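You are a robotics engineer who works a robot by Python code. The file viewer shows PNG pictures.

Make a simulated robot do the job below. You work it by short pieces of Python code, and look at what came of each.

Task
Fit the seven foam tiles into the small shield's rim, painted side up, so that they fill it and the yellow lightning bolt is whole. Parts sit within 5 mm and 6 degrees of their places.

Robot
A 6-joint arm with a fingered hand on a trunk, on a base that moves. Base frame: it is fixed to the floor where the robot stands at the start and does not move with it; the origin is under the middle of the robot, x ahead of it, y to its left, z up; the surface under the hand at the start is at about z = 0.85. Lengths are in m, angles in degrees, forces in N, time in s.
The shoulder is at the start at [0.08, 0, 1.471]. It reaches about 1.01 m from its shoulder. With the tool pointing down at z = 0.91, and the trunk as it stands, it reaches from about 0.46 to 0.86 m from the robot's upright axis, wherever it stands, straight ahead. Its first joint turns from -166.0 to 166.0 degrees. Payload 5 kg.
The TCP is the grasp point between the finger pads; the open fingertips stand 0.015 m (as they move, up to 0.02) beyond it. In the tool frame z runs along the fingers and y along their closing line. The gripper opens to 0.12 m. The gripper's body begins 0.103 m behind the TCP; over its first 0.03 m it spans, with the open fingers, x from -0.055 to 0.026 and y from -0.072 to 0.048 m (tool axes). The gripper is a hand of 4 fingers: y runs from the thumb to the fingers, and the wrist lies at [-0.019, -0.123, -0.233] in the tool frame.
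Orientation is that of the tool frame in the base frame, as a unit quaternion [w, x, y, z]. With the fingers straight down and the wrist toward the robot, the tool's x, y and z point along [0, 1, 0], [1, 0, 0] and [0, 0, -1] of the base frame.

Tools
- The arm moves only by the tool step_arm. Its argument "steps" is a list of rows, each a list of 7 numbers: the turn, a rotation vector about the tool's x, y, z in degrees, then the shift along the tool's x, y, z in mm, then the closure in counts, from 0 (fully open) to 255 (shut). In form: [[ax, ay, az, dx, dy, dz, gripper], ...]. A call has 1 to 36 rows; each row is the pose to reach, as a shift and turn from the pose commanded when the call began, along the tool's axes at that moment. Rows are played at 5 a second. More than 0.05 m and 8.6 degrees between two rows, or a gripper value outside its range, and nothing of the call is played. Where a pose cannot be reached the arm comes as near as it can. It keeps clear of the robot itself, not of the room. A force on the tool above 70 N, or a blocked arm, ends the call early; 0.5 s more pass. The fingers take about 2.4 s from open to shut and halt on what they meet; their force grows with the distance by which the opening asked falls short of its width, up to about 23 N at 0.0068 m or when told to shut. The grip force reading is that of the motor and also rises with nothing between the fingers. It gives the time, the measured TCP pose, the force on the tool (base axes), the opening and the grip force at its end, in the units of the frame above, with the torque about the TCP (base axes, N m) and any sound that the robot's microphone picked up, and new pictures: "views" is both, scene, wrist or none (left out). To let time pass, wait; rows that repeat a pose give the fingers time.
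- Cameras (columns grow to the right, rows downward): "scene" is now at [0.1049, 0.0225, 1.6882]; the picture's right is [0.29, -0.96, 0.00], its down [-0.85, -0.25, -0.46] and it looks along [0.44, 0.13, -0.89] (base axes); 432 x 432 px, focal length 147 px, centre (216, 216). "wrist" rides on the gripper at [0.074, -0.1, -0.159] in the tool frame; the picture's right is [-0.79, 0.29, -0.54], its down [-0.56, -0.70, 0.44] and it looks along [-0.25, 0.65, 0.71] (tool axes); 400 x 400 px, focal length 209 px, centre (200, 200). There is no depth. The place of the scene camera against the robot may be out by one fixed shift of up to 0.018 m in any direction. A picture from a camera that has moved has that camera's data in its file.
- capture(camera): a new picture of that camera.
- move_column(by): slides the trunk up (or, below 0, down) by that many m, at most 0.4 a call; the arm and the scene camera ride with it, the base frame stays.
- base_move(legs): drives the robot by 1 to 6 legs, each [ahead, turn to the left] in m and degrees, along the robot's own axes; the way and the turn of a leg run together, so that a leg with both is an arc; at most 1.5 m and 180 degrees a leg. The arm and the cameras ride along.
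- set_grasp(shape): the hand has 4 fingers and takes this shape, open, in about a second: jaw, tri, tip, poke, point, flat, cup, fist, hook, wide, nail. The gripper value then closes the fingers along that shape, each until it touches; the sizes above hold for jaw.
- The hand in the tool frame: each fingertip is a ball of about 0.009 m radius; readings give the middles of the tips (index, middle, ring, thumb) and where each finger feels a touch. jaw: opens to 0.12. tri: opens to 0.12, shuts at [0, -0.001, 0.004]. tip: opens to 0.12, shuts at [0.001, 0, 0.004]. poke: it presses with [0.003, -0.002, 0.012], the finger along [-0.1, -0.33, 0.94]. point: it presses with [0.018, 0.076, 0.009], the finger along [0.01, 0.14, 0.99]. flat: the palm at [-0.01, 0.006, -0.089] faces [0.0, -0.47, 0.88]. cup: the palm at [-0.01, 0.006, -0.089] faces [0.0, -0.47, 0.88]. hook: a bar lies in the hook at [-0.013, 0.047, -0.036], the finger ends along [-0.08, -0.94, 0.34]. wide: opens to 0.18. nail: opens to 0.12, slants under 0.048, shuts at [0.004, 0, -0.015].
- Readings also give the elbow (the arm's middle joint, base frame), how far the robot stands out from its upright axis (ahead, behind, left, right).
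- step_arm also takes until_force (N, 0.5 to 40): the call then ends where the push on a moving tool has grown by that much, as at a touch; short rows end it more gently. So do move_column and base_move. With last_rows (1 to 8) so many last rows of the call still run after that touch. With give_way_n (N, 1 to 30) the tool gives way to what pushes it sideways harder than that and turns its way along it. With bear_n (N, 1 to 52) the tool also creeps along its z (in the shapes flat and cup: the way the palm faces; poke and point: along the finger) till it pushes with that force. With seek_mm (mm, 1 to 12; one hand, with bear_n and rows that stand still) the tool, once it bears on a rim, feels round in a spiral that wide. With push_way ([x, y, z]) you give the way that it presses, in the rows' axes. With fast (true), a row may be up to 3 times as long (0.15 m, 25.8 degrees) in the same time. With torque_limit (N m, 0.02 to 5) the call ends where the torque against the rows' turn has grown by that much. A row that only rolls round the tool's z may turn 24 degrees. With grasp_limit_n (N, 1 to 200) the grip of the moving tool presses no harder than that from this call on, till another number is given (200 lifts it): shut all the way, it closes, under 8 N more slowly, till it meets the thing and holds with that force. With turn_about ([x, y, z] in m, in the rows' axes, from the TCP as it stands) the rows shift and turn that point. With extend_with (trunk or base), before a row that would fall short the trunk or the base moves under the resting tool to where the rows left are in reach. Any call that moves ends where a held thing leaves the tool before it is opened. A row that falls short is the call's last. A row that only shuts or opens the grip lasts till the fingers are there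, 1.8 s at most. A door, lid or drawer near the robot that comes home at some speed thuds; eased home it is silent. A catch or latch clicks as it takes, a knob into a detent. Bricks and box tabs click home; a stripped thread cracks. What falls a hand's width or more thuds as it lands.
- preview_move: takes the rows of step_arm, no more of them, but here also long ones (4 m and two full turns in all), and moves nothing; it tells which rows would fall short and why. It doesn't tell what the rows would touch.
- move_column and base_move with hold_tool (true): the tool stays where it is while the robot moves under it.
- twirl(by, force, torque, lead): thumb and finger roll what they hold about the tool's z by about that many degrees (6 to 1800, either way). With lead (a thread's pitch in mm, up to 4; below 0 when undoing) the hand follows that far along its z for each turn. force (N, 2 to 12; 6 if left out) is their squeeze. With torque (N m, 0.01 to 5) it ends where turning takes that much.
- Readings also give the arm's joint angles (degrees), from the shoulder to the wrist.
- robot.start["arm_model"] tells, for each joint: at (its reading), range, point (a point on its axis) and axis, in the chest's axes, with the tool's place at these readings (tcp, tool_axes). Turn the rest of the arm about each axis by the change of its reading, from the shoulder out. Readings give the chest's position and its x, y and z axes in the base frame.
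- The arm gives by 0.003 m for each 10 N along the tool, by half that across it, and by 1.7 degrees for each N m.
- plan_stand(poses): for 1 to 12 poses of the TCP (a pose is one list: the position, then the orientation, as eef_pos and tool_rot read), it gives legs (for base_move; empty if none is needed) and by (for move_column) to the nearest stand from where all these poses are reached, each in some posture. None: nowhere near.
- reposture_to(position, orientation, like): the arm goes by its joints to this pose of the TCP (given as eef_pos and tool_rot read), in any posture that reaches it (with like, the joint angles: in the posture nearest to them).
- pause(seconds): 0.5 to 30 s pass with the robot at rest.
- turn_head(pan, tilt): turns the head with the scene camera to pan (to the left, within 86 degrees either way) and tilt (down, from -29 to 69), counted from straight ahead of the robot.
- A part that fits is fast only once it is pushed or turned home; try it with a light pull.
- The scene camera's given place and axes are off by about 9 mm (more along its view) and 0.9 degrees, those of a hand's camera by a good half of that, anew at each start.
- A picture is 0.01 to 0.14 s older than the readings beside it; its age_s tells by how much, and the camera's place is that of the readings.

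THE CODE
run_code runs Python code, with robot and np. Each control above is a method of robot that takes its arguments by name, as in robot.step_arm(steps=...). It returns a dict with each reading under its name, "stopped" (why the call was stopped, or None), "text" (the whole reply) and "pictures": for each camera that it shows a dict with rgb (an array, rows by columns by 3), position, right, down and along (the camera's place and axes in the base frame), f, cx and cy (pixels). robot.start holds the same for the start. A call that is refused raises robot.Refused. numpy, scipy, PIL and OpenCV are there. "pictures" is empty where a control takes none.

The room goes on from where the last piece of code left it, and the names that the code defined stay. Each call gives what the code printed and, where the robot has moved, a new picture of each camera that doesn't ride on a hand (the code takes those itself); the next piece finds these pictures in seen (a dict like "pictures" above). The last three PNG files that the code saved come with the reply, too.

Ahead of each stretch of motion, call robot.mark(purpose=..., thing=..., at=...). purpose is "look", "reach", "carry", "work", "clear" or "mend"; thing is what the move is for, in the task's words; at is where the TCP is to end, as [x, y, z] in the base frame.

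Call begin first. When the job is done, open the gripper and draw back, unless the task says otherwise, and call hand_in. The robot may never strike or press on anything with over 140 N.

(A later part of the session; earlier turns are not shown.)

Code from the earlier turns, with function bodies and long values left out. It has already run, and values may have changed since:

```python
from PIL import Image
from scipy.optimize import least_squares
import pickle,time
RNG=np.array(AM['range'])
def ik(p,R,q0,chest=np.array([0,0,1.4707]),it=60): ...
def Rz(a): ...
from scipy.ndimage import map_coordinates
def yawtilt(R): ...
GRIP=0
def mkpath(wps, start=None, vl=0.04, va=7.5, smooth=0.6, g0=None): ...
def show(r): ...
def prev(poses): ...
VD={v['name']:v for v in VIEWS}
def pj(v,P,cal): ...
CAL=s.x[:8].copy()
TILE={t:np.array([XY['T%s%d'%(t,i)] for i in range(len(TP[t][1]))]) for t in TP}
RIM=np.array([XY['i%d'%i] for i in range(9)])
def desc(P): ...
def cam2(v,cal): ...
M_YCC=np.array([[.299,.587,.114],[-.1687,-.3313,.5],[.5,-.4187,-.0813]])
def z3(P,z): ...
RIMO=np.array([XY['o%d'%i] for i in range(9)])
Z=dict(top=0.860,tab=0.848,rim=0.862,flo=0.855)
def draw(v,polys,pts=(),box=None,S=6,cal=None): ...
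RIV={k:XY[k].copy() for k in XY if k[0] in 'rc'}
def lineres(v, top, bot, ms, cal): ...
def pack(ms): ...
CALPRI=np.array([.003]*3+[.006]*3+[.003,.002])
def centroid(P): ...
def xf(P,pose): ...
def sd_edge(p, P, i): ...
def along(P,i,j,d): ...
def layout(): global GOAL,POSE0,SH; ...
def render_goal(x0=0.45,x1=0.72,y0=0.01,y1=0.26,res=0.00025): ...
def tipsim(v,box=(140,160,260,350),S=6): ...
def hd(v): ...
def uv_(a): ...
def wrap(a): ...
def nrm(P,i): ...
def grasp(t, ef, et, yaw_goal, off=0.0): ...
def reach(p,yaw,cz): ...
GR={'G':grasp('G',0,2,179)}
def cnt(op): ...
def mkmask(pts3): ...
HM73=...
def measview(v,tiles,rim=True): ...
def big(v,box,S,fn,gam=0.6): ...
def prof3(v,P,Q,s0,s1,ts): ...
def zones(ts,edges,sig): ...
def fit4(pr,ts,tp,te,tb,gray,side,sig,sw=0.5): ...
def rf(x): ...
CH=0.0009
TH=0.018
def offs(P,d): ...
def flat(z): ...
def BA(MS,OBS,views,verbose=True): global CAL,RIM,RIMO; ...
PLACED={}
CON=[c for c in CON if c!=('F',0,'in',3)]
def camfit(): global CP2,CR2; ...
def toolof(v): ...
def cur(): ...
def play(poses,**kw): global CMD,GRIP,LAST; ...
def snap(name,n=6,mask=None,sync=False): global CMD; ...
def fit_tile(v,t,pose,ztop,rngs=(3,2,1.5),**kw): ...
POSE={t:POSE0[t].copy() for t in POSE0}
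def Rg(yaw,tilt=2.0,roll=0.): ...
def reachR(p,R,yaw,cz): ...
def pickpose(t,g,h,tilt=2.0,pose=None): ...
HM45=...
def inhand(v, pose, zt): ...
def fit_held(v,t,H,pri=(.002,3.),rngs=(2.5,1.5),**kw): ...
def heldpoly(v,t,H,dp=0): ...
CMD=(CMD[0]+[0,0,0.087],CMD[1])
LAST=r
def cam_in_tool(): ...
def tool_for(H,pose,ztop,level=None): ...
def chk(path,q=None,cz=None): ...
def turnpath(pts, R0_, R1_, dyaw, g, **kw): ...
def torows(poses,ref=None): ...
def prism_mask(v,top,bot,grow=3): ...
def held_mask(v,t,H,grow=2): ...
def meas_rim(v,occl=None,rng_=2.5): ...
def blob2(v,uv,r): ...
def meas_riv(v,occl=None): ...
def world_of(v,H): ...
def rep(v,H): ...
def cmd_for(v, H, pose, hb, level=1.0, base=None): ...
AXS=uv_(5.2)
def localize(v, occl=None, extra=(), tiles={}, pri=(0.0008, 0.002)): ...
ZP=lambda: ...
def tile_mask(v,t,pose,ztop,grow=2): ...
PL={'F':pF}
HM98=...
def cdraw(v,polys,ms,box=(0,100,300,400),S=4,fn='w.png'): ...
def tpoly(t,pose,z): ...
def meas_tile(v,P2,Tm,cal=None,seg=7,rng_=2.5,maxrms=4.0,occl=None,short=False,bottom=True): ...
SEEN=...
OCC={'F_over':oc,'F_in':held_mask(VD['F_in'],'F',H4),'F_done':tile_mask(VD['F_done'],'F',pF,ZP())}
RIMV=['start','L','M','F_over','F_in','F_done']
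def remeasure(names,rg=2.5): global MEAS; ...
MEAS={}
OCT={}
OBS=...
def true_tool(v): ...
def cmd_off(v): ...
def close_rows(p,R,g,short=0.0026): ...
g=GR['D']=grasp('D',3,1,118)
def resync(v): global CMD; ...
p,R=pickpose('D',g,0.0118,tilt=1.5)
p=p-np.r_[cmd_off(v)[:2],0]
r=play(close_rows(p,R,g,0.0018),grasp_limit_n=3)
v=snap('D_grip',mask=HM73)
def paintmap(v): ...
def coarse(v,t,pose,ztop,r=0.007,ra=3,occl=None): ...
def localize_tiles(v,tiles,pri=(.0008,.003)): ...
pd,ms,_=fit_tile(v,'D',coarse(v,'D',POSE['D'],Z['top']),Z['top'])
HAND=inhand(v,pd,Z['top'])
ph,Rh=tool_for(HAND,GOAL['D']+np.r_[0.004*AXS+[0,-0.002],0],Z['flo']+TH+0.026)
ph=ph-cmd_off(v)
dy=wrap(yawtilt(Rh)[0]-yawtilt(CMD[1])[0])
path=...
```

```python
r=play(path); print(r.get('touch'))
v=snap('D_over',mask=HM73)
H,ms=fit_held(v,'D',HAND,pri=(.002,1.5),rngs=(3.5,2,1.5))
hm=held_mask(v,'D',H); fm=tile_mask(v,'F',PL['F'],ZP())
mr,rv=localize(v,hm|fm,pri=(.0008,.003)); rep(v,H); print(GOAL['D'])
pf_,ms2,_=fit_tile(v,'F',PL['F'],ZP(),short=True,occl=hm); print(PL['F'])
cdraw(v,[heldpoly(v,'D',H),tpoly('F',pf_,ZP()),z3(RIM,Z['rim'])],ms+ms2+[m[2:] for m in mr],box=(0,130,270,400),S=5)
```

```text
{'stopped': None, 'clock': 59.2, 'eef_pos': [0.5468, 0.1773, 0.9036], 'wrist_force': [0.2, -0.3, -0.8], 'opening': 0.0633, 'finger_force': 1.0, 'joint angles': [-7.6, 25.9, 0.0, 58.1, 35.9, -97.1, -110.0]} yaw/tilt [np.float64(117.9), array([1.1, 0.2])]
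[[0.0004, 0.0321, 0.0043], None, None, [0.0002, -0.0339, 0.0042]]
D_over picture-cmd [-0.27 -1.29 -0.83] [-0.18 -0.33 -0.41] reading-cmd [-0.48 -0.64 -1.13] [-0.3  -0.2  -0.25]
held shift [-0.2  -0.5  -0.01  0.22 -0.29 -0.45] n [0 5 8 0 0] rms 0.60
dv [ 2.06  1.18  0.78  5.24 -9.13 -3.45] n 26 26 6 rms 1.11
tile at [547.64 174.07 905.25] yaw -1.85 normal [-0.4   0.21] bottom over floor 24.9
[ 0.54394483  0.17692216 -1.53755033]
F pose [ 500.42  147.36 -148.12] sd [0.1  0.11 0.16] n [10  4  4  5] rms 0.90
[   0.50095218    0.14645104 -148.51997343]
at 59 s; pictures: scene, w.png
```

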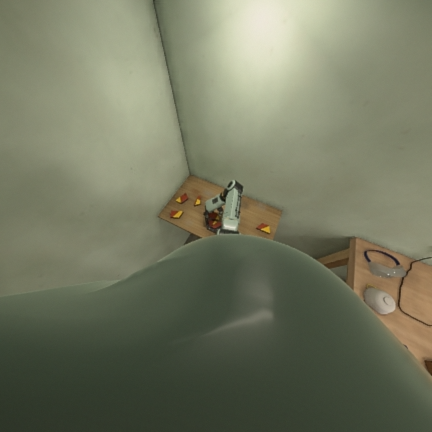

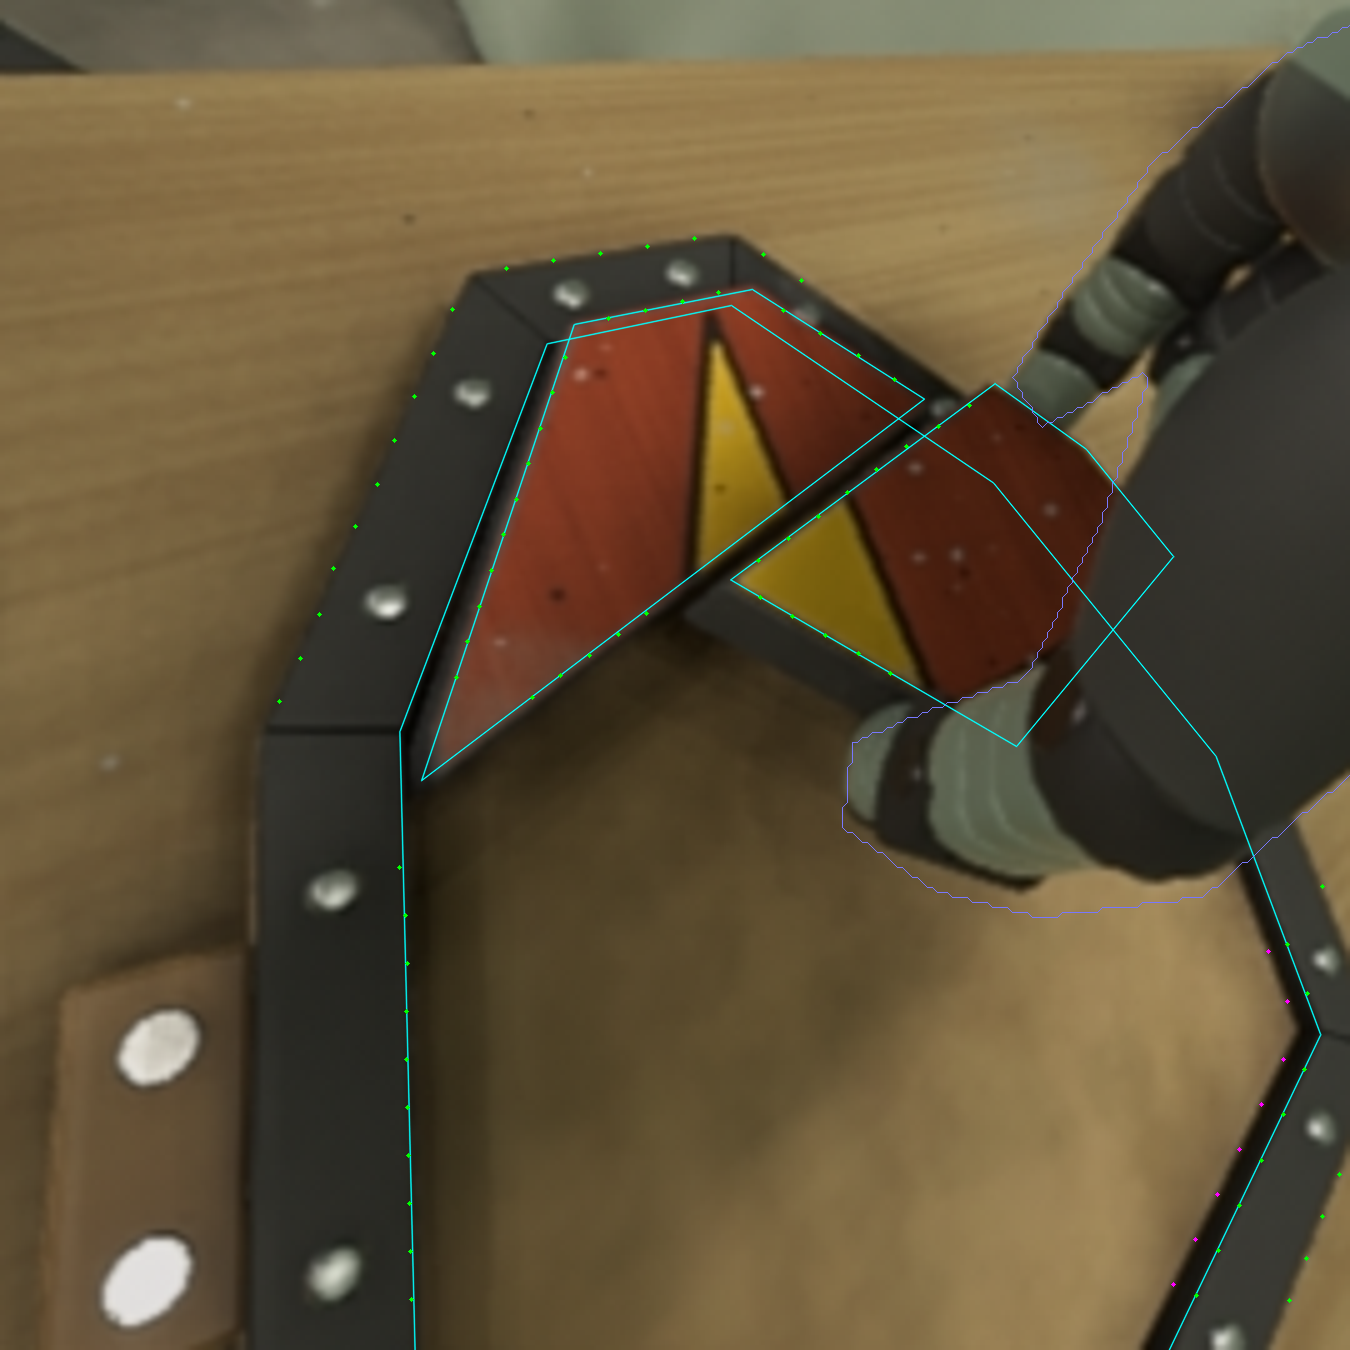

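```python
def chk_tiles(v,ts):
    for t in ts:
        print(np.round(POSE[t]*[1e3,1e3,1],2),end=' -> '); fit_tile(v,t,POSE[t],Z['top'],rngs=(4,2.5,1.5))
chk_tiles(v,'E')
v['dv']=np.zeros(6); localize(v,hm|fm,pri=(.002,.008)); chk_tiles(v,'E'); rep(v,H)
pf_,ms2,_=fit_tile(v,'F',PL['F'],ZP(),short=True,occl=hm)
Image.fromarray(draw(v,[tpoly('E',POSE['E'],Z['top']),z3(RIM,Z['rim']),z3(RIMO,Z['rim'])],[],box=(0,0,400,400),S=3)).save('w.png')
print(LAST['text'])
```

```text
[440.12 -46.33   0.  ] -> few E 0
dv [  2.43   1.66   1.28   4.74 -12.28  -2.89] n 26 26 6 rms 0.94
[440.12 -46.33   0.  ] -> few E 0
tile at [547.73 174.1  905.37] yaw -1.81 normal [-0.33  0.38] bottom over floor 25.1
F pose [ 500.43  147.37 -148.03] sd [0.1  0.11 0.16] n [10  4  4  5] rms 0.94
clock: 59.2
eef_pos: [0.5468, 0.1773, 0.9036]
tool_rot: [0.001, -0.241, 0.971, 0.01]
wrist_force: [0.2, -0.3, -0.8]
torque: [0.02, -0.03, 0.01]
opening: 0.0633
finger_force: 1.0
shape: tip
fingertips: [[0.0005, 0.0406, 0.0047], [-0.0105, -0.0038, -0.0599], [-0.0327, -0.0083, -0.0696], [-0.0005, -0.0424, 0.0043]]
touch: [[0.0004, 0.0321, 0.0043], -, -, [0.0002, -0.0339, 0.0042]]
joint angles: [-7.6, 25.9, 0.0, 58.1, 35.9, -97.1, -110.0]
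elbow: [0.2922, 0.0285, 1.208]
joints allow a turn about the tool's z of: [260.0, -70.0]
trunk travel left (down, up): [-0.837, 0.003]
robot x, y, heading: [-0.0027, -0.0016, 0.0]
stands out: [0.672, 0.296, 0.338, 0.338]
chest position: [0.0005, 0.0005, 1.5571]
chest axes: [[1.0, 0.0, -0.0002], [0.0, 1.0, 0.0], [0.0002, 0.0, 1.0]]
head pan, tilt: [16.7, 62.5]
at 59 s; pictures: w.png
```

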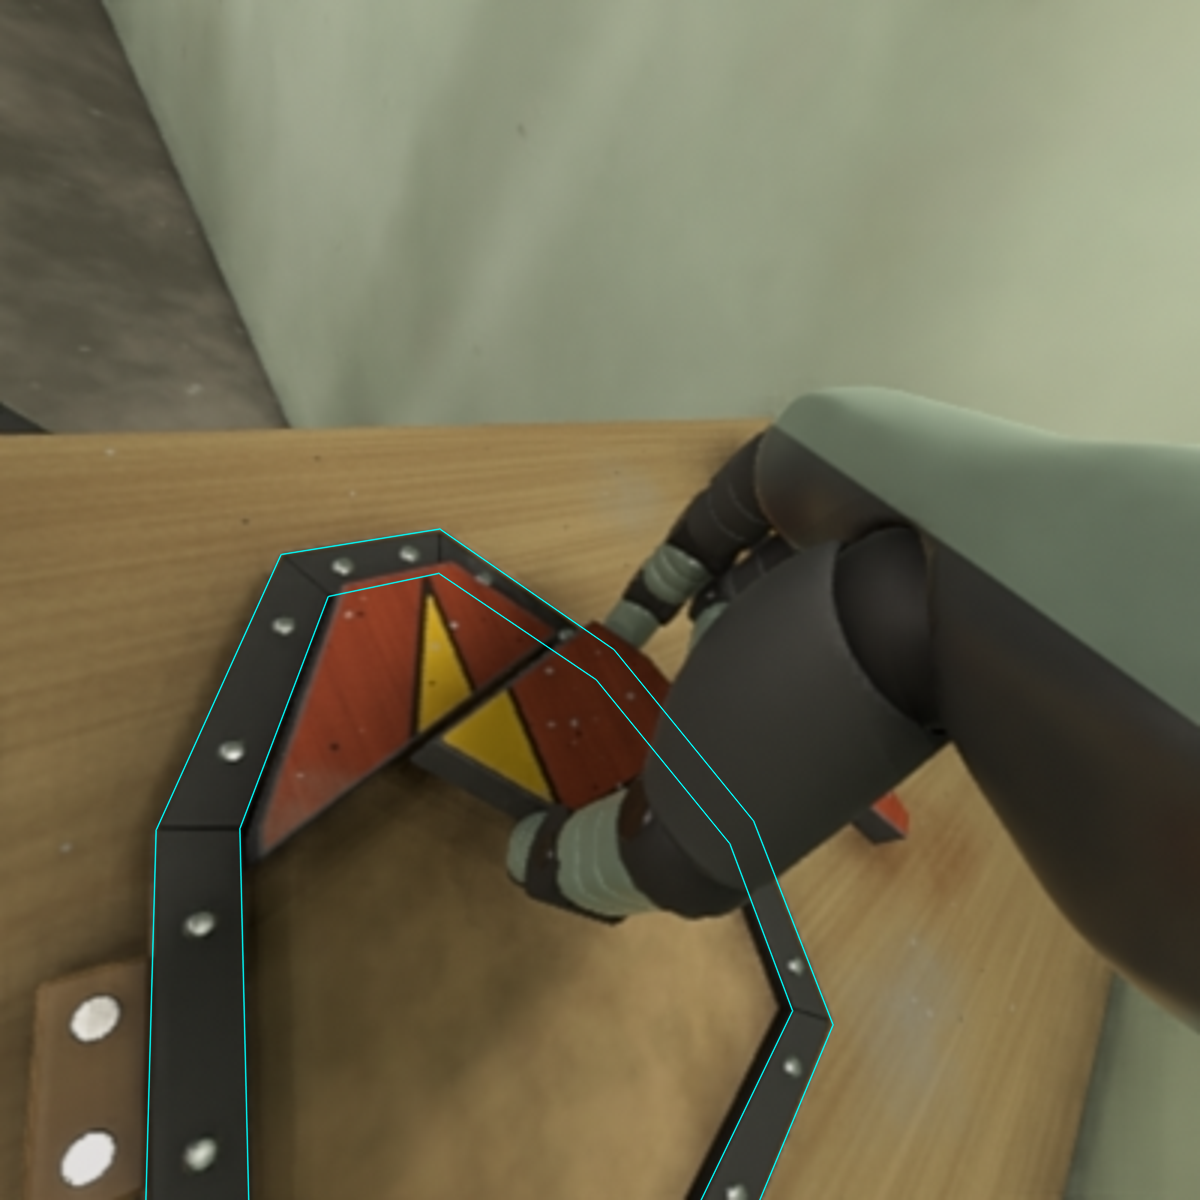

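```python
Z['ptop']=Z['flo']+0.0185
def ZP(): return Z['ptop']
def BA(MS,OBS,views,verbose=True,nfev=6):
    global CAL,RIM,RIMO,RES
    from scipy.sparse import lil_matrix
    zk=list(Z); tk=list(TILE); rk=list(RIV); pk=list(PLACED)
    x0=np.r_[CAL,[Z[k] for k in zk],np.concatenate([TILE[t].ravel() for t in tk]),RIM.ravel(),RIMO.ravel(),np.ravel([RIV[k] for k in rk]),np.ravel([v['dv'] for v in views]),np.ravel([PLACED[k]*[1,1,.001] for k in pk])]
    G={}
    for m in MS: G.setdefault((m[0],m[1]),[]).append(m[2:])
    G={k:pack(g) for k,g in G.items()}; OV={}
    for o in OBS:
        if o[1][0]!='w': OV.setdefault(o[0],[]).append(o)
    def unp(x):
        i=8; z=dict(zip(zk,x[i:i+len(zk)])); i+=len(zk); T={}
        for t in tk: n=TILE[t].size; T[t]=x[i:i+n].reshape(-1,2); i+=n
        T['in']=x[i:i+18].reshape(-1,2); T['out']=x[i+18:i+36].reshape(-1,2); i+=36
        rv=dict(zip(rk,x[i:i+2*len(rk)].reshape(-1,2))); i+=2*len(rk)
        for v in views: v['dv']=x[i:i+6].copy(); i+=6
        pl={k:x[i+3*j:i+3*j+3]*[1,1,1000] for j,k in enumerate(pk)}
        return x[:8],z,T,rv,pl
    def f(x):
        global RES
        cal,z,T,rv,pl=unp(x); r=[]; PA={t:offs(T[t],-CH) for t in tk}; CM={v['name']:cam2(v,cal) for v in views}; RES={}
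        def pq(vn,P):
            c,R=CM[vn]; d=(P-c)@R; xy=d[:,:2]/d[:,2:3]; return 200+208.6*(1+cal[6])*xy*(1+cal[7]*(xy**2).sum(1,keepdims=True))
        for (vn,o),(e,l,uv,sg) in G.items():
            if o=='in': a,b=z3(T[o],z['rim']),z3(T[o],z['flo'])
            elif o=='out': a=b=z3(T[o],z['rim'])
            elif o in tk: a,b=z3(PA[o],z['top']),z3(T[o],z['tab'])
            else:
                t=o[0]; c=centroid(T[t]); zt=z['top'] if o[1]=='t' else z['ptop']
                a,b=z3(xf(PA[t]-c,pl[o]),zt),z3(xf(T[t]-c,pl[o]),zt-z['top']+z['tab'])
            U=pq(vn,np.r_[a,b]).reshape(2,-1,2); A=U[l,e]; d=U[l,(e+1)%len(a)]-A; d/=np.linalg.norm(d,axis=1,keepdims=True)
            q=((uv-A)[:,0]*d[:,1]-(uv-A)[:,1]*d[:,0]); RES[vn,o]=(e,l,q); r.append(q/sg/1.5)
        for vn,os_ in OV.items():
            P=[np.r_[rv[k],z['riv' if k[0]=='r' else 'scr']] if k[0] in 'rc' else np.r_[PA[k[1]][int(k[2])],z['top']] if k[0]=='T' else np.r_[T['in' if k[0]=='i' else 'out'][int(k[1])],z['rim']] for _,k,_,_ in os_]
            r.append(((pq(vn,np.array(P))-np.array([o[2] for o in os_]))/np.array([o[3]*(1.3 if o[1][0] in 'rc' else 2) for o in os_])[:,None]).ravel())
        r=np.concatenate(r); r=np.sign(r)*np.sqrt(2*4*(np.sqrt(1+r*r/4)-1))
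        return np.r_[r,cal/CALPRI,np.ravel([v['dv']/np.array([.0008]*3+[.003]*3) for v in views]),(z['top']-z['tab']-TH)/0.0005,(z['ptop']-z['flo']-z['top']+z['tab'])/0.0007,(x-x0)/0.05]
    s=least_squares(f,x0,x_scale=0.01,max_nfev=nfev); f(s.x)
    CAL,z,T,rv,pl=unp(s.x); CAL=CAL.copy(); Z.update(z); RIM=T.pop('in').copy(); RIMO=T.pop('out').copy(); TILE.update({k:a.copy() for k,a in T.items()}); RIV.update(rv); PLACED.update(pl)
    if verbose:
        print('n',len(s.fun),'cost',round(s.cost,1),'cal',np.round(CAL*1e3,1),{k:round(float(a),4) for k,a in Z.items()})
        print([(v['name'],np.round(v['dv']*1e3,1).tolist()) for v in views[-7:]])
def resrep(vn):
    for (n,o),(e,l,q) in RES.items():
        if n==vn: print(n,o,{(int(a),int(b)):round(float(q[(e==a)&(l==b)].mean()),2) for a,b in set(zip(e,l))})
SEEN.update({'D_hov':['D','E'],'D_grip':['E'],'D_over':['Ff']}); RIMV.append('D_over'); OCC['D_over']=hm|fm; OCT['D_over','Ff']=hm; OBS+=meas_riv(v,hm|fm)
t0=time.time()
for it in range(2):
    remeasure(['D_hov','D_grip','D_over','F_done'],2.0); BA(sum(MEAS.values(),[]),OBS,[VD[n] for n in SEEN])
print(time.time()-t0,PLACED); resrep('D_over'); resrep('F_over'); resrep('M'); print(desc(RIM)); layout()
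```

```text
n 1838 cost 149.5 cal [-4.8 -1.1  2.8 -1.1 -7.9 -5.7  0.1  1. ] {'top': 0.8697, 'tab': 0.8508, 'rim': 0.8691, 'flo': 0.8624, 'riv': 0.8703, 'scr': 0.8666, 'ptop': 0.8814}
[('F_over', [-0.3, -1.2, -0.3, -6.5, 3.6, 6.7]), ('F_in', [-0.6, -0.2, -0.8, -3.4, 0.9, -1.0]), ('F_done', [0.8, 0.3, -0.1, 2.5, -1.9, -4.2]), ('G_hov4', [-0.2, 0.0, -0.1, 0.7, -0.2, 0.6]), ('D_hov', [-0.1, 0.1, 0.5, 1.6, 0.5, -0.7]), ('D_grip', [-0.3, 0.1, 0.1, 1.5, 0.2, -0.1]), ('D_over', [1.3, 0.6, -0.0, 4.2, -5.1, -4.3])]
n 1839 cost 156.1 cal [-4.8 -1.1  2.8 -1.1 -7.9 -5.7  0.1  1. ] {'top': 0.8697, 'tab': 0.8508, 'rim': 0.8691, 'flo': 0.8624, 'riv': 0.8703, 'scr': 0.8666, 'ptop': 0.8814}
[('F_over', [-0.3, -1.2, -0.3, -6.4, 3.6, 6.8]), ('F_in', [-0.6, -0.2, -0.8, -3.3, 1.0, -1.0]), ('F_done', [0.8, 0.3, -0.1, 2.5, -2.0, -4.1]), ('G_hov4', [-0.2, 0.1, -0.1, 0.6, -0.2, 0.5]), ('D_hov', [-0.0, 0.1, 0.5, 1.9, 0.9, -0.6]), ('D_grip', [-0.3, 0.1, 0.1, 1.4, 0.1, 0.0]), ('D_over', [1.3, 0.6, -0.0, 4.3, -5.2, -4.3])]
27.17406439781189 {'Gt': array([ 0.59718587, -0.17547972, -2.9111366 ]), 'Ff': array([   0.50070741,    0.14684003, -148.54436701])}
D_over Ff {(1, 0): 0.18, (2, 0): -0.02, (3, 0): -0.04, (0, 0): -0.08}
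D_over in {(0, 1): -0.08, (8, 1): 0.11, (0, 0): 0.08, (8, 0): 0.11, (3, 0): 0.23}
D_over out {(4, 0): -0.17, (0, 0): 0.0, (8, 0): 0.23, (5, 0): -0.03, (6, 0): -0.18}
F_over E {(0, 1): 0.17, (4, 0): -0.02, (0, 0): -0.06, (2, 0): 0.02, (3, 0): 0.01}
F_over in {(7, 0): -0.01, (2, 0): -0.02, (7, 1): 0.01, (3, 0): -0.22}
F_over out {(4, 0): 0.07, (5, 0): 0.18, (7, 0): -0.09, (3, 0): -0.03}
M E {(4, 0): 0.17, (2, 0): 0.12, (3, 0): 0.0}
M G {(1, 0): 0.05, (2, 0): 0.08}
M in {(4, 0): 0.04, (7, 1): 0.07, (0, 0): -0.0, (8, 1): 0.0, (6, 1): 0.06, (7, 0): 0.0, (2, 0): -0.05, (5, 1): -0.01, (8, 0): -0.11, (3, 0): -0.11, (5, 0): 0.03, (6, 0): 0.05, (1, 0): -0.02}
M out {(4, 0): 0.12, (0, 0): -0.13, (7, 0): 0.05, (2, 0): 0.02, (8, 0): -0.05, (3, 0): -0.15, (5, 0): 0.08, (6, 0): 0.05, (1, 0): 0.06}
area 27706 len [78.5 77.  59.6 83.2 72.9 40.5 73.  83.2 59.4] ang [110.7 159.2 111.2 153.2 158.7 127.3 127.1 159.  153.4]
gaps rim, tile [1.15346607 1.09790196]
[('F1in4', 1.0), ('F1in5', 0.8), ('F2in5', 1.5), ('F2in6', 1.5), ('F3in6', 0.2), ('D3in6', 1.1), ('D4in6', 1.3), ('D4in7', 1.2), ('D0in7', 1.2), ('D2F3', 0.9), ('D3F3', 1.2), ('G0F3', 1.7), ('G1F3', 0.5), ('G0in3', 1.2), ('G3in3', 1.3), ('G1D1', 1.1), ('G2D1', 1.3), ('B3in7', 1.0), ('B0in7', 1.3), ('D0B2', 1.2), ('D1B2', 0.7), ('B1E3', 1.1), ('B2E3', 1.1), ('G2E2', 1.0), ('G3E2', 1.3), ('E2in3', 1.5), ('E1in2', 1.0), ('E0in2', 1.1), ('A0in8', 1.0), ('A1in8', 1.2), ('A1in0', 1.4), ('A2in0', 0.9), ('B0A3', 1.2), ('B1A3', 0.8), ('E4A3', 1.2), ('C0in2', 0.9), ('C1in2', 1.2), ('C0in1', 1.4), ('C4in1', 1.1), ('C1E4', 1.4), ('C2E4', 1.1), ('C2A2', 1.1), ('C3A2', 1.0)]
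F [ 0.6815 -0.1479  0.    ] [   0.5       0.1466 -149.2332]
D [ 0.5685 -0.0433  0.    ] [ 0.5441  0.1769 -1.503 ]
G [ 0.5453 -0.1643  0.    ] [   0.5547    0.1066 -169.124 ]
B [0.496 0.432 0.   ] [ 0.5996  0.1838 -7.1951]
E [ 0.44   -0.0465  0.    ] [   0.605     0.1006 -110.2495]
A [0.6324 0.4409 0.    ] [  0.6495   0.1729 120.4477]
C [0.6436 0.3267 0.    ] [   0.6515    0.099  -106.8181]
at 59 s; pictures: none, as the robot has not moved
```

```python
PL['F']=PLACED['Ff'].copy()
vg=VD['D_grip']; pd,_,_=fit_tile(vg,'D',pd,Z['top']); HAND=inhand(vg,pd,Z['top'])
H,ms=fit_held(v,'D',HAND,pri=(.002,1.0)); rep(v,H)
LAT=uv_(95.2)
def sh(pose,up=0.,left=0.,rot=0.): return pose+np.r_[(up*AXS+left*LAT)*1e-3,rot]
tg=sh(GOAL['D'],-1.0,0.0)
pa,Ra=cmd_for(v,H,sh(tg,3.5,-1.2),0.018,0.5); pb,Rb=cmd_for(v,H,sh(tg,3.0,-1.0),0.0052,0.5); pc,Rc=cmd_for(v,H,tg,0.0042,0.5)
print(pc,'index at',(pc+cmd_off(v)+Rc@[0.002,0.043,0.014]),RIV['r13'])
path=mkpath([(pa,Ra,GRIP,0.007),(pb,Rb,GRIP,0.006),(pc,Rc,GRIP,0.0015)],smooth=0.45); prev(path)
r=play(path); print(r.get('touch'))
dv0=v['dv'].copy(); v=snap('D_in',mask=HM73); v['dv']=dv0
H,ms=fit_held(v,'D',H,pri=(.002,1.0)); hm=held_mask(v,'D',H); fm=tile_mask(v,'F',PL['F'],ZP())
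mr,rv=localize(v,hm|fm,pri=(.002,.006)); pD=rep(v,H); print(tg)
pf_,ms2,_=fit_tile(v,'F',PL['F'],ZP(),short=True,occl=hm); print(PL['F'])
def gaps_of(t,pose,others):
    W=xf(SH[t],pose); out={}
    for a,i,o,e in CON:
        if a==t and o=='in': out['%s%d-rim%d'%(a,i,e)]=-sd_edge(W[i],RIM,e)
        elif a==t and o in others: out['%s%d-%s'%(a,i,o)]=sd_edge(W[i],xf(SH[o],others[o]),e)
        elif o==t and a in others: out['%s%d-%s'%(a,i,o)]=sd_edge(xf(SH[a],others[a])[i],W,e)
    print('gaps',{k:round(float(x)*1e3,1) for k,x in out.items()}); return out
gaps_of('D',pD,{'F':pf_})
cdraw(v,[heldpoly(v,'D',H),tpoly('F',pf_,ZP()),z3(RIM,Z['rim'])],ms+ms2+[m[2:] for m in mr],box=(40,150,250,330),S=6)
```

```text
D pose [570.6  -46.33  -0.26] sd [0.11 0.13 0.23] n [0 5 8 0 0] rms 0.32
held shift [-0.19 -0.53 -0.02  0.09 -0.12 -0.41] n [0 5 8 0 0] rms 0.61
tile at [547.46 173.81 905.53] yaw -1.80 normal [-0.37  0.14] bottom over floor 25.2
[0.54291803 0.18089304 0.88376115] index at [0.52038287 0.21730122 0.86989991] [0.51769649 0.21263735]
7 every row is in reach
fingertips at the last pose, as now bent (base frame): [[0.525, 0.217, 0.879], [0.556, 0.181, 0.943], [0.577, 0.188, 0.953], [0.564, 0.143, 0.878]]
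{'stopped': None, 'clock': 61.0, 'eef_pos': [0.5447, 0.1812, 0.8848], 'wrist_force': [2.2, -0.7, 2.7], 'opening': 0.0638, 'finger_force': 2.0, 'joint angles': [-8.1, 26.4, 0.0, 53.9, 35.9, -93.9, -112.2]} yaw/tilt [np.float64(118.1), array([ 1.4, -0.1])]
[[0.0034, 0.0397, 0.0115], None, None, [0.0007, -0.0357, 0.0042]]
D_in picture-cmd [0.22 0.28 0.09] [-0.18 -0.55 -0.27] reading-cmd [1.78 0.31 1.04] [-0.06 -0.66 -0.31]
held shift [ 0.53 -0.57 -0.02  0.04  0.    0.82] n [0 5 8 0 0] rms 0.26
dv [-0.15  0.58  0.54 -4.58 -2.94 -3.65] n 27 26 5 rms 0.65
tile at [544.38 177.15 885.73] yaw -0.92 normal [-0.73  0.2 ] bottom over floor 5.4
[ 0.54311477  0.1767621  -1.50296163]
F pose [ 500.64  146.82 -148.48] sd [0.09 0.09 0.13] n [12  4  5  4] rms 0.87
[   0.50070741    0.14684003 -148.54436701]
gaps {'D3-rim6': 1.1, 'D4-rim6': 1.0, 'D4-rim7': 0.9, 'D0-rim7': 0.6, 'D2-F': 0.8, 'D3-F': 1.2}
at 61 s; pictures: scene, w.png
```

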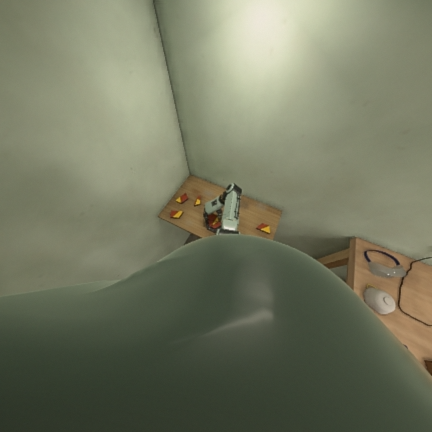

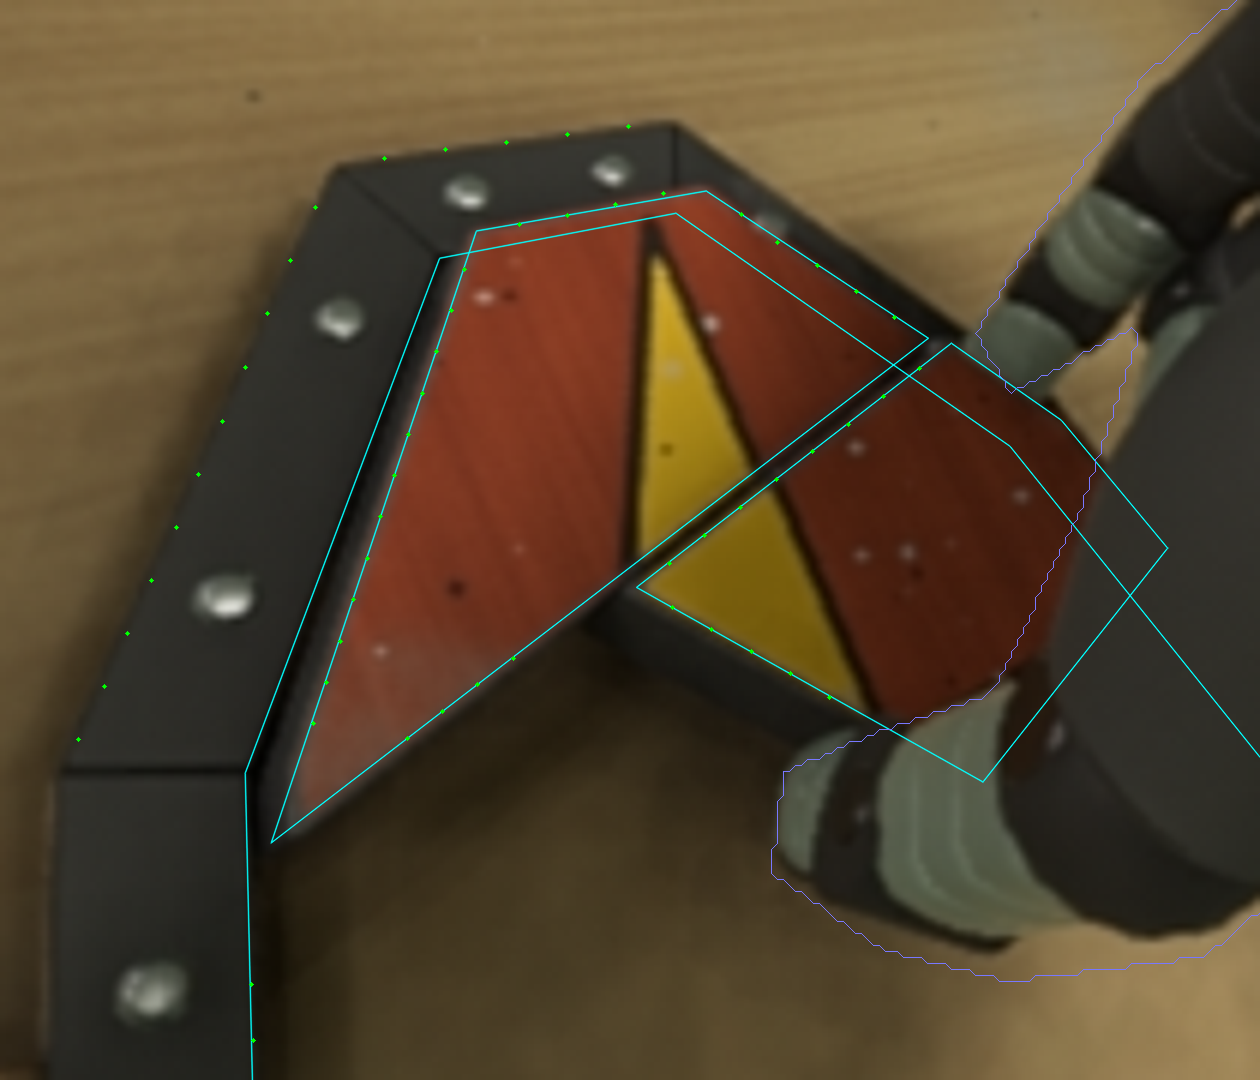

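```python
def release(t,name,c_open,lift=0.02,first=12,dz=0.0007,dxy=(0,0),turn=0):
    p0,Rc=CMD; pl=p0+[*dxy,lift]; g0=GRIP
    path=[(p0+[0,0,dz/2],Rc,g0-first),(p0+[0,0,dz],Rc,g0-first-12)]+mkpath([(pl,Rz(turn)@Rc,c_open,0.009)],start=(p0+[0,0,dz],Rc),g0=g0-first-12,smooth=0.4)
    robot.mark(purpose='clear',thing=name,at=pl.tolist())
    return play(path)
def pmask(v,ts,grow=2):
    m=np.zeros((400,400),np.uint8)
    for t in ts: m|=tile_mask(v,t,PL[t],ZP(),grow)
    return m
def fit_placed(v,t,occl=None,show=True):
    # in-plane pose, then a check of height and tilt
    ps_,ms,sd=fit_tile(v,t,PL[t],ZP(),short=True,bottom=False,occl=occl)
    return ps_,ms,sd
r=release('D','foam tile D (left of third row)',85)
dv0=v['dv'].copy(); v=snap('D_done',mask=HM98); PL['D']=pD.copy()
localize(v,pmask(v,'FD'),pri=(.002,.006))
pD2,ms,_=fit_placed(v,'D'); pF2,ms2,_=fit_placed(v,'F'); gaps_of('D',pD2,{'F':pF2})
cdraw(v,[tpoly('D',pD2,ZP()),tpoly('F',pF2,ZP())],ms+ms2,box=(40,150,250,330),S=6)
```

```text
{'stopped': None, 'clock': 63.1, 'eef_pos': [0.5415, 0.1822, 0.9034], 'wrist_force': [-0.3, 0.1, 0.2], 'opening': 0.0816, 'finger_force': 0.1, 'joint angles': [-8.1, 25.6, 0.0, 58.3, 36.1, -97.3, -109.7]} yaw/tilt [np.float64(118.1), array([1.3, 0.4])]
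D_done picture-cmd [-1.97 -0.04 -1.7 ] [-0.25 -0.08 -0.36] reading-cmd [-1.42  1.31 -0.36] [-0.2  -0.11 -0.3 ]
dv [ 1.66  0.91  1.2  -2.82 -5.17 -3.87] n 28 28 5 rms 0.69
D pose [544.78 178.05  -0.89] sd [0.13 0.15 0.3 ] n [0 5 8 2 0] rms 0.44
F pose [ 500.72  146.87 -148.26] sd [0.06 0.1  0.1 ] n [11  4  5 14] rms 0.72
gaps {'D3-rim6': 0.5, 'D4-rim6': 0.4, 'D4-rim7': 0.1, 'D0-rim7': -0.2, 'D2-F': 1.1, 'D3-F': 1.8}
at 63 s; pictures: scene, w.png
```

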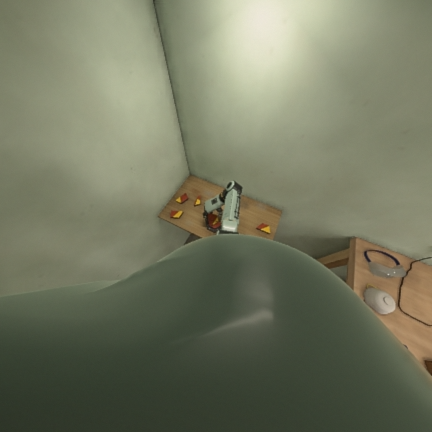

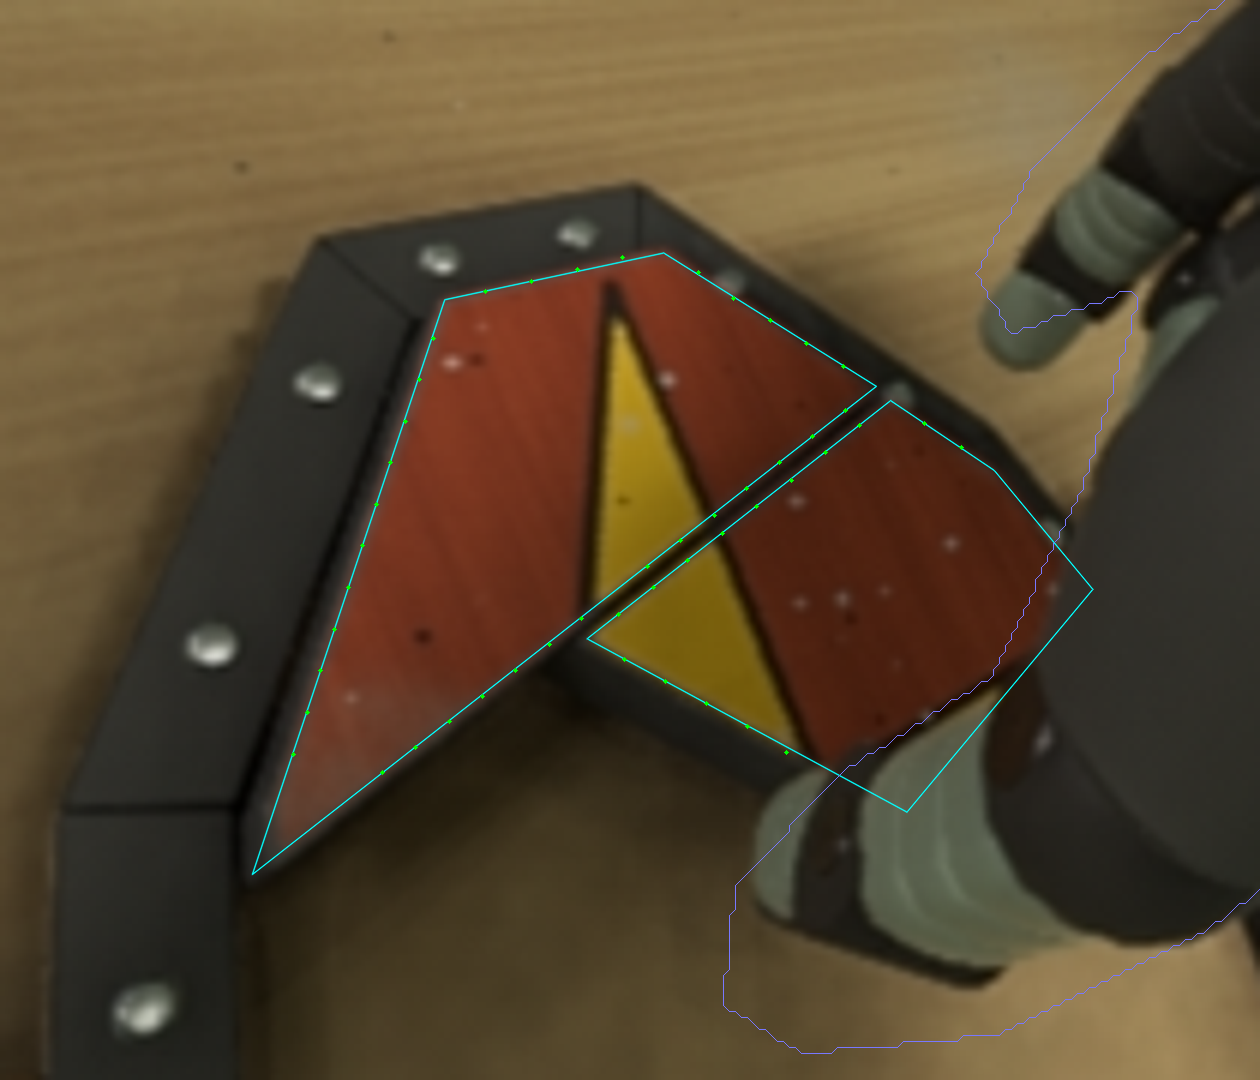

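```python
PL['D']=pD2.copy(); PL['F']=pF2.copy()
for yg,roll in ((180,0),(182,0),(184,5),(185,8)):
    g=grasp('G',0,2,yg); print(yg,roll,g['info'])
    for cz in (1.535,1.545,1.557):
        s=''
        for up,z in ((2,0.893),(5,0.897),(5,0.907)):
            pp=np.r_[xf(g['c'],sh(GOAL['G'],up)),z]; q,e=ik(pp,Rg(yg,2,roll),np.array([-10,40,0,35,8,-110,-165.]),np.array([0,0,cz]),it=100); s+=' | %s q4 %3.0f q6 %4.0f q7 %4.0f'%('ok' if e<1e-3 else 'NO',q[3],q[5],q[6])
        print('   ',cz,s)
```

```text
180 0 fric 9 7 margins [23.9 20. ] [50.2 47.5]
    1.535  | ok q4  29 q6 -110 q7 -168 | ok q4  28 q6 -110 q7 -168 | ok q4  33 q6 -114 q7 -168
    1.545  | ok q4  21 q6 -105 q7 -169 | ok q4  21 q6 -105 q7 -169 | ok q4  28 q6 -110 q7 -168
    1.557  | NO q4  12 q6  -99 q7 -170 | NO q4  12 q6  -99 q7 -170 | ok q4  18 q6 -104 q7 -169
182 0 fric 6 5 margins [22.5 21.4] [49.1 48.6]
    1.535  | ok q4  29 q6 -110 q7 -170 | ok q4  28 q6 -110 q7 -170 | ok q4  33 q6 -114 q7 -169
    1.545  | ok q4  21 q6 -105 q7 -170 | ok q4  20 q6 -105 q7 -170 | ok q4  28 q6 -110 q7 -170
    1.557  | NO q4  12 q6  -99 q7 -171 | NO q4  12 q6 -100 q7 -171 | ok q4  17 q6 -104 q7 -170
184 5 fric 3 2 margins [21.2 22.7] [48.  49.7]
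    1.535  | ok q4  23 q6 -108 q7 -168 | ok q4  23 q6 -108 q7 -168 | ok q4  30 q6 -113 q7 -168
    1.545  | NO q4  12 q6 -101 q7 -168 | NO q4  12 q6 -101 q7 -168 | ok q4  23 q6 -108 q7 -168
    1.557  | NO q4  12 q6  -99 q7 -168 | NO q4  12 q6 -100 q7 -169 | NO q4  12 q6 -101 q7 -168
185 8 fric 2 1 margins [20.5 23.4] [47.5 50.2]
    1.535  | ok q4  17 q6 -105 q7 -167 | ok q4  17 q6 -105 q7 -167 | ok q4  26 q6 -111 q7 -167
    1.545  | NO q4  12 q6 -101 q7 -167 | NO q4  12 q6 -101 q7 -167 | ok q4  17 q6 -105 q7 -167
    1.557  | NO q4  12 q6  -99 q7 -167 | NO q4  12 q6 -100 q7 -167 | NO q4  12 q6 -101 q7 -167
at 63 s; pictures: none, as the robot has not moved
```

```python
g=GR['G']=grasp('G',0,2,181); print(g)
CMD=(true_tool(v)[0]*0.5+0.5*CMD[0],CMD[1])
p,R=pickpose('G',g,0.0118,tilt=2); ph=p+[0,0,0.021]; dy=wrap(yawtilt(R)[0]-yawtilt(CMD[1])[0]); print(p,dy)
path=turnpath([((0.55,0.14,0.915),0.1),(ph+[0,0.02,0.02],0.9),(ph,1,0.012)],CMD[1],R,dy,cnt(g['w']+0.024),va=7.9); prev(path)
robot.mark(purpose='reach',thing='foam tile G (right of third row)',at=p.tolist())
r=play(path)
v=snap('G_hov5',mask=HM73)
pg,ms,_=fit_tile(v,'G',coarse(v,'G',POSE['G'],Z['top']),Z['top']); print(POSE['G'])
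print('tool',true_tool(v)[0],'wanted',pickpose('G',g,0.0118+0.021,2,pg)[0])
cdraw(v,[tpoly('G',pg,Z['top'])],ms,box=(80,150,270,330),S=6)
```

```text
{'c': array([ 0.00333744, -0.00047221]), 'a': np.float64(350.12395966859793), 'w': np.float64(0.053114386512977174), 'info': 'fric 7 6 margins [23.2 20.7] [49.7 48. ]'}
[ 0.58323388 -0.17287534  0.86714752] -130.31213448319141
19 every row is in reach
fingertips at the last pose, as now bent (base frame): [[0.631, -0.183, 0.886], [0.575, -0.182, 0.945], [0.566, -0.203, 0.954], [0.534, -0.162, 0.883]]
{'stopped': None, 'clock': 67.3, 'eef_pos': [0.5845, -0.1735, 0.8888], 'wrist_force': [0.1, 0.2, 0.1], 'opening': 0.0787, 'finger_force': 0.1, 'joint angles': [24.1, 3.8, 0.0, 86.5, 10.0, -52.3, -15.5]} yaw/tilt [np.float64(-11.9), array([-0.2, -2.1])]
G_hov5 picture-cmd [1.1  0.09 0.35] [ 0.43 -0.15  0.  ] reading-cmd [ 1.27 -0.62  0.65] [ 0.19 -0.14  0.03]
G pose [ 580.97 -172.1    -2.33] sd [0.11 0.12 0.2 ] n [4 0 6 6] rms 0.59
[ 0.57968273 -0.17172653 -2.00977326]
tool [ 0.58432915 -0.17278075  0.88849764] wanted [ 0.58451676 -0.17327253  0.88814752]
at 67 s; pictures: scene, w.png
```

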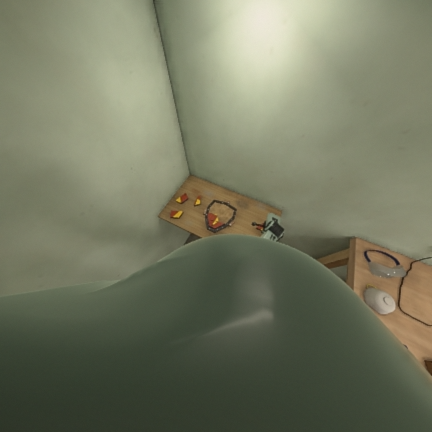

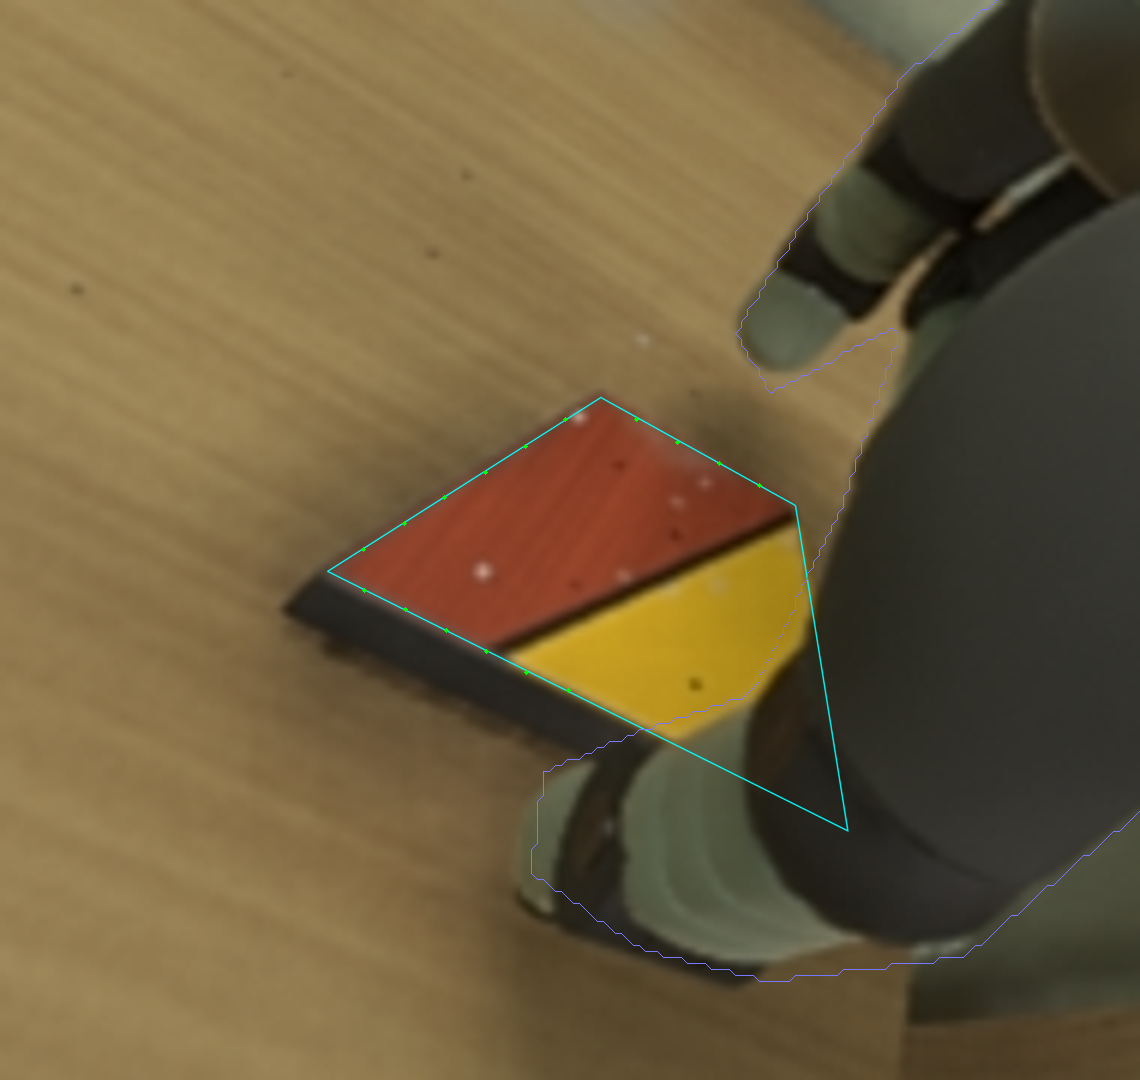

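```python
vh=v; LAST=robot.move_column(by=-0.021); show(LAST); print(LAST['chest position']); CMD=(CMD[0]-[0,0,0.021],CMD[1])
assert np.linalg.norm(LAST['wrist_force'])<2.5 and not LAST.get('touch') and LAST['eef_pos'][2]<0.8695
r=play(close_rows(*CMD,g,0.0016),grasp_limit_n=3); print(r['fingertips'],r.get('touch'))
v=snap('G_grip3',mask=HM45)
def zfix(v,vs):
    # camera height of view v from all readings near it (each bears its own noise)
    e=np.mean([[toolof(u)[0][2]-u['cmd'][0][2],u['tp'][2]-u['cmd'][0][2]] for u in vs]); v['dv'][2]=e-(toolof(v)[0][2]-v['cmd'][0][2]); print('z fix %.2f'%(v['dv'][2]*1e3))
zfix(v,[vh,v,v])
pg,ms,_=fit_tile(v,'G',coarse(v,'G',pg,Z['top']),Z['top']); HAND=inhand(v,pg,Z['top'])
cdraw(v,[tpoly('G',pg,Z['top'])],ms,box=(80,150,270,330),S=6)
```

```text
{'stopped': None, 'clock': 68.1, 'eef_pos': [0.5842, -0.1723, 0.8682], 'wrist_force': [0.7, 0.6, -0.3], 'opening': 0.0787, 'finger_force': 0.0, 'joint angles': [24.0, 3.9, 0.0, 85.9, 10.0, -51.7, -15.7]} yaw/tilt [np.float64(-11.9), array([-0.2, -2.3])]
[-0.0001, -0.0, 1.5394]
{'stopped': None, 'clock': 70.6, 'eef_pos': [0.5841, -0.1723, 0.8679], 'wrist_force': [0.3, -0.3, 0.2], 'opening': 0.0519, 'finger_force': 3.0, 'joint angles': [24.0, 3.9, 0.0, 85.9, 10.0, -51.7, -15.7]} yaw/tilt [np.float64(-11.9), array([-0.2, -2.3])]
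[[0.0005, 0.0338, 0.0046], [-0.0113, -0.0047, -0.0606], [-0.0328, -0.0081, -0.0707], [0.0001, -0.0362, 0.0037]] [[-0.0014, 0.026, 0.004], None, None, [0.0006, -0.0279, 0.0039]]
G_grip3 picture-cmd [ 0.87 -0.07  0.79] [ 0.14 -0.12  0.09] reading-cmd [0.87 0.58 0.75] [ 0.18 -0.3   0.03]
z fix -0.11
G pose [ 580.17 -171.96   -2.07] sd [0.21 0.12 0.3 ] n [0 0 4 7] rms 0.34
at 71 s; pictures: scene, w.png
```

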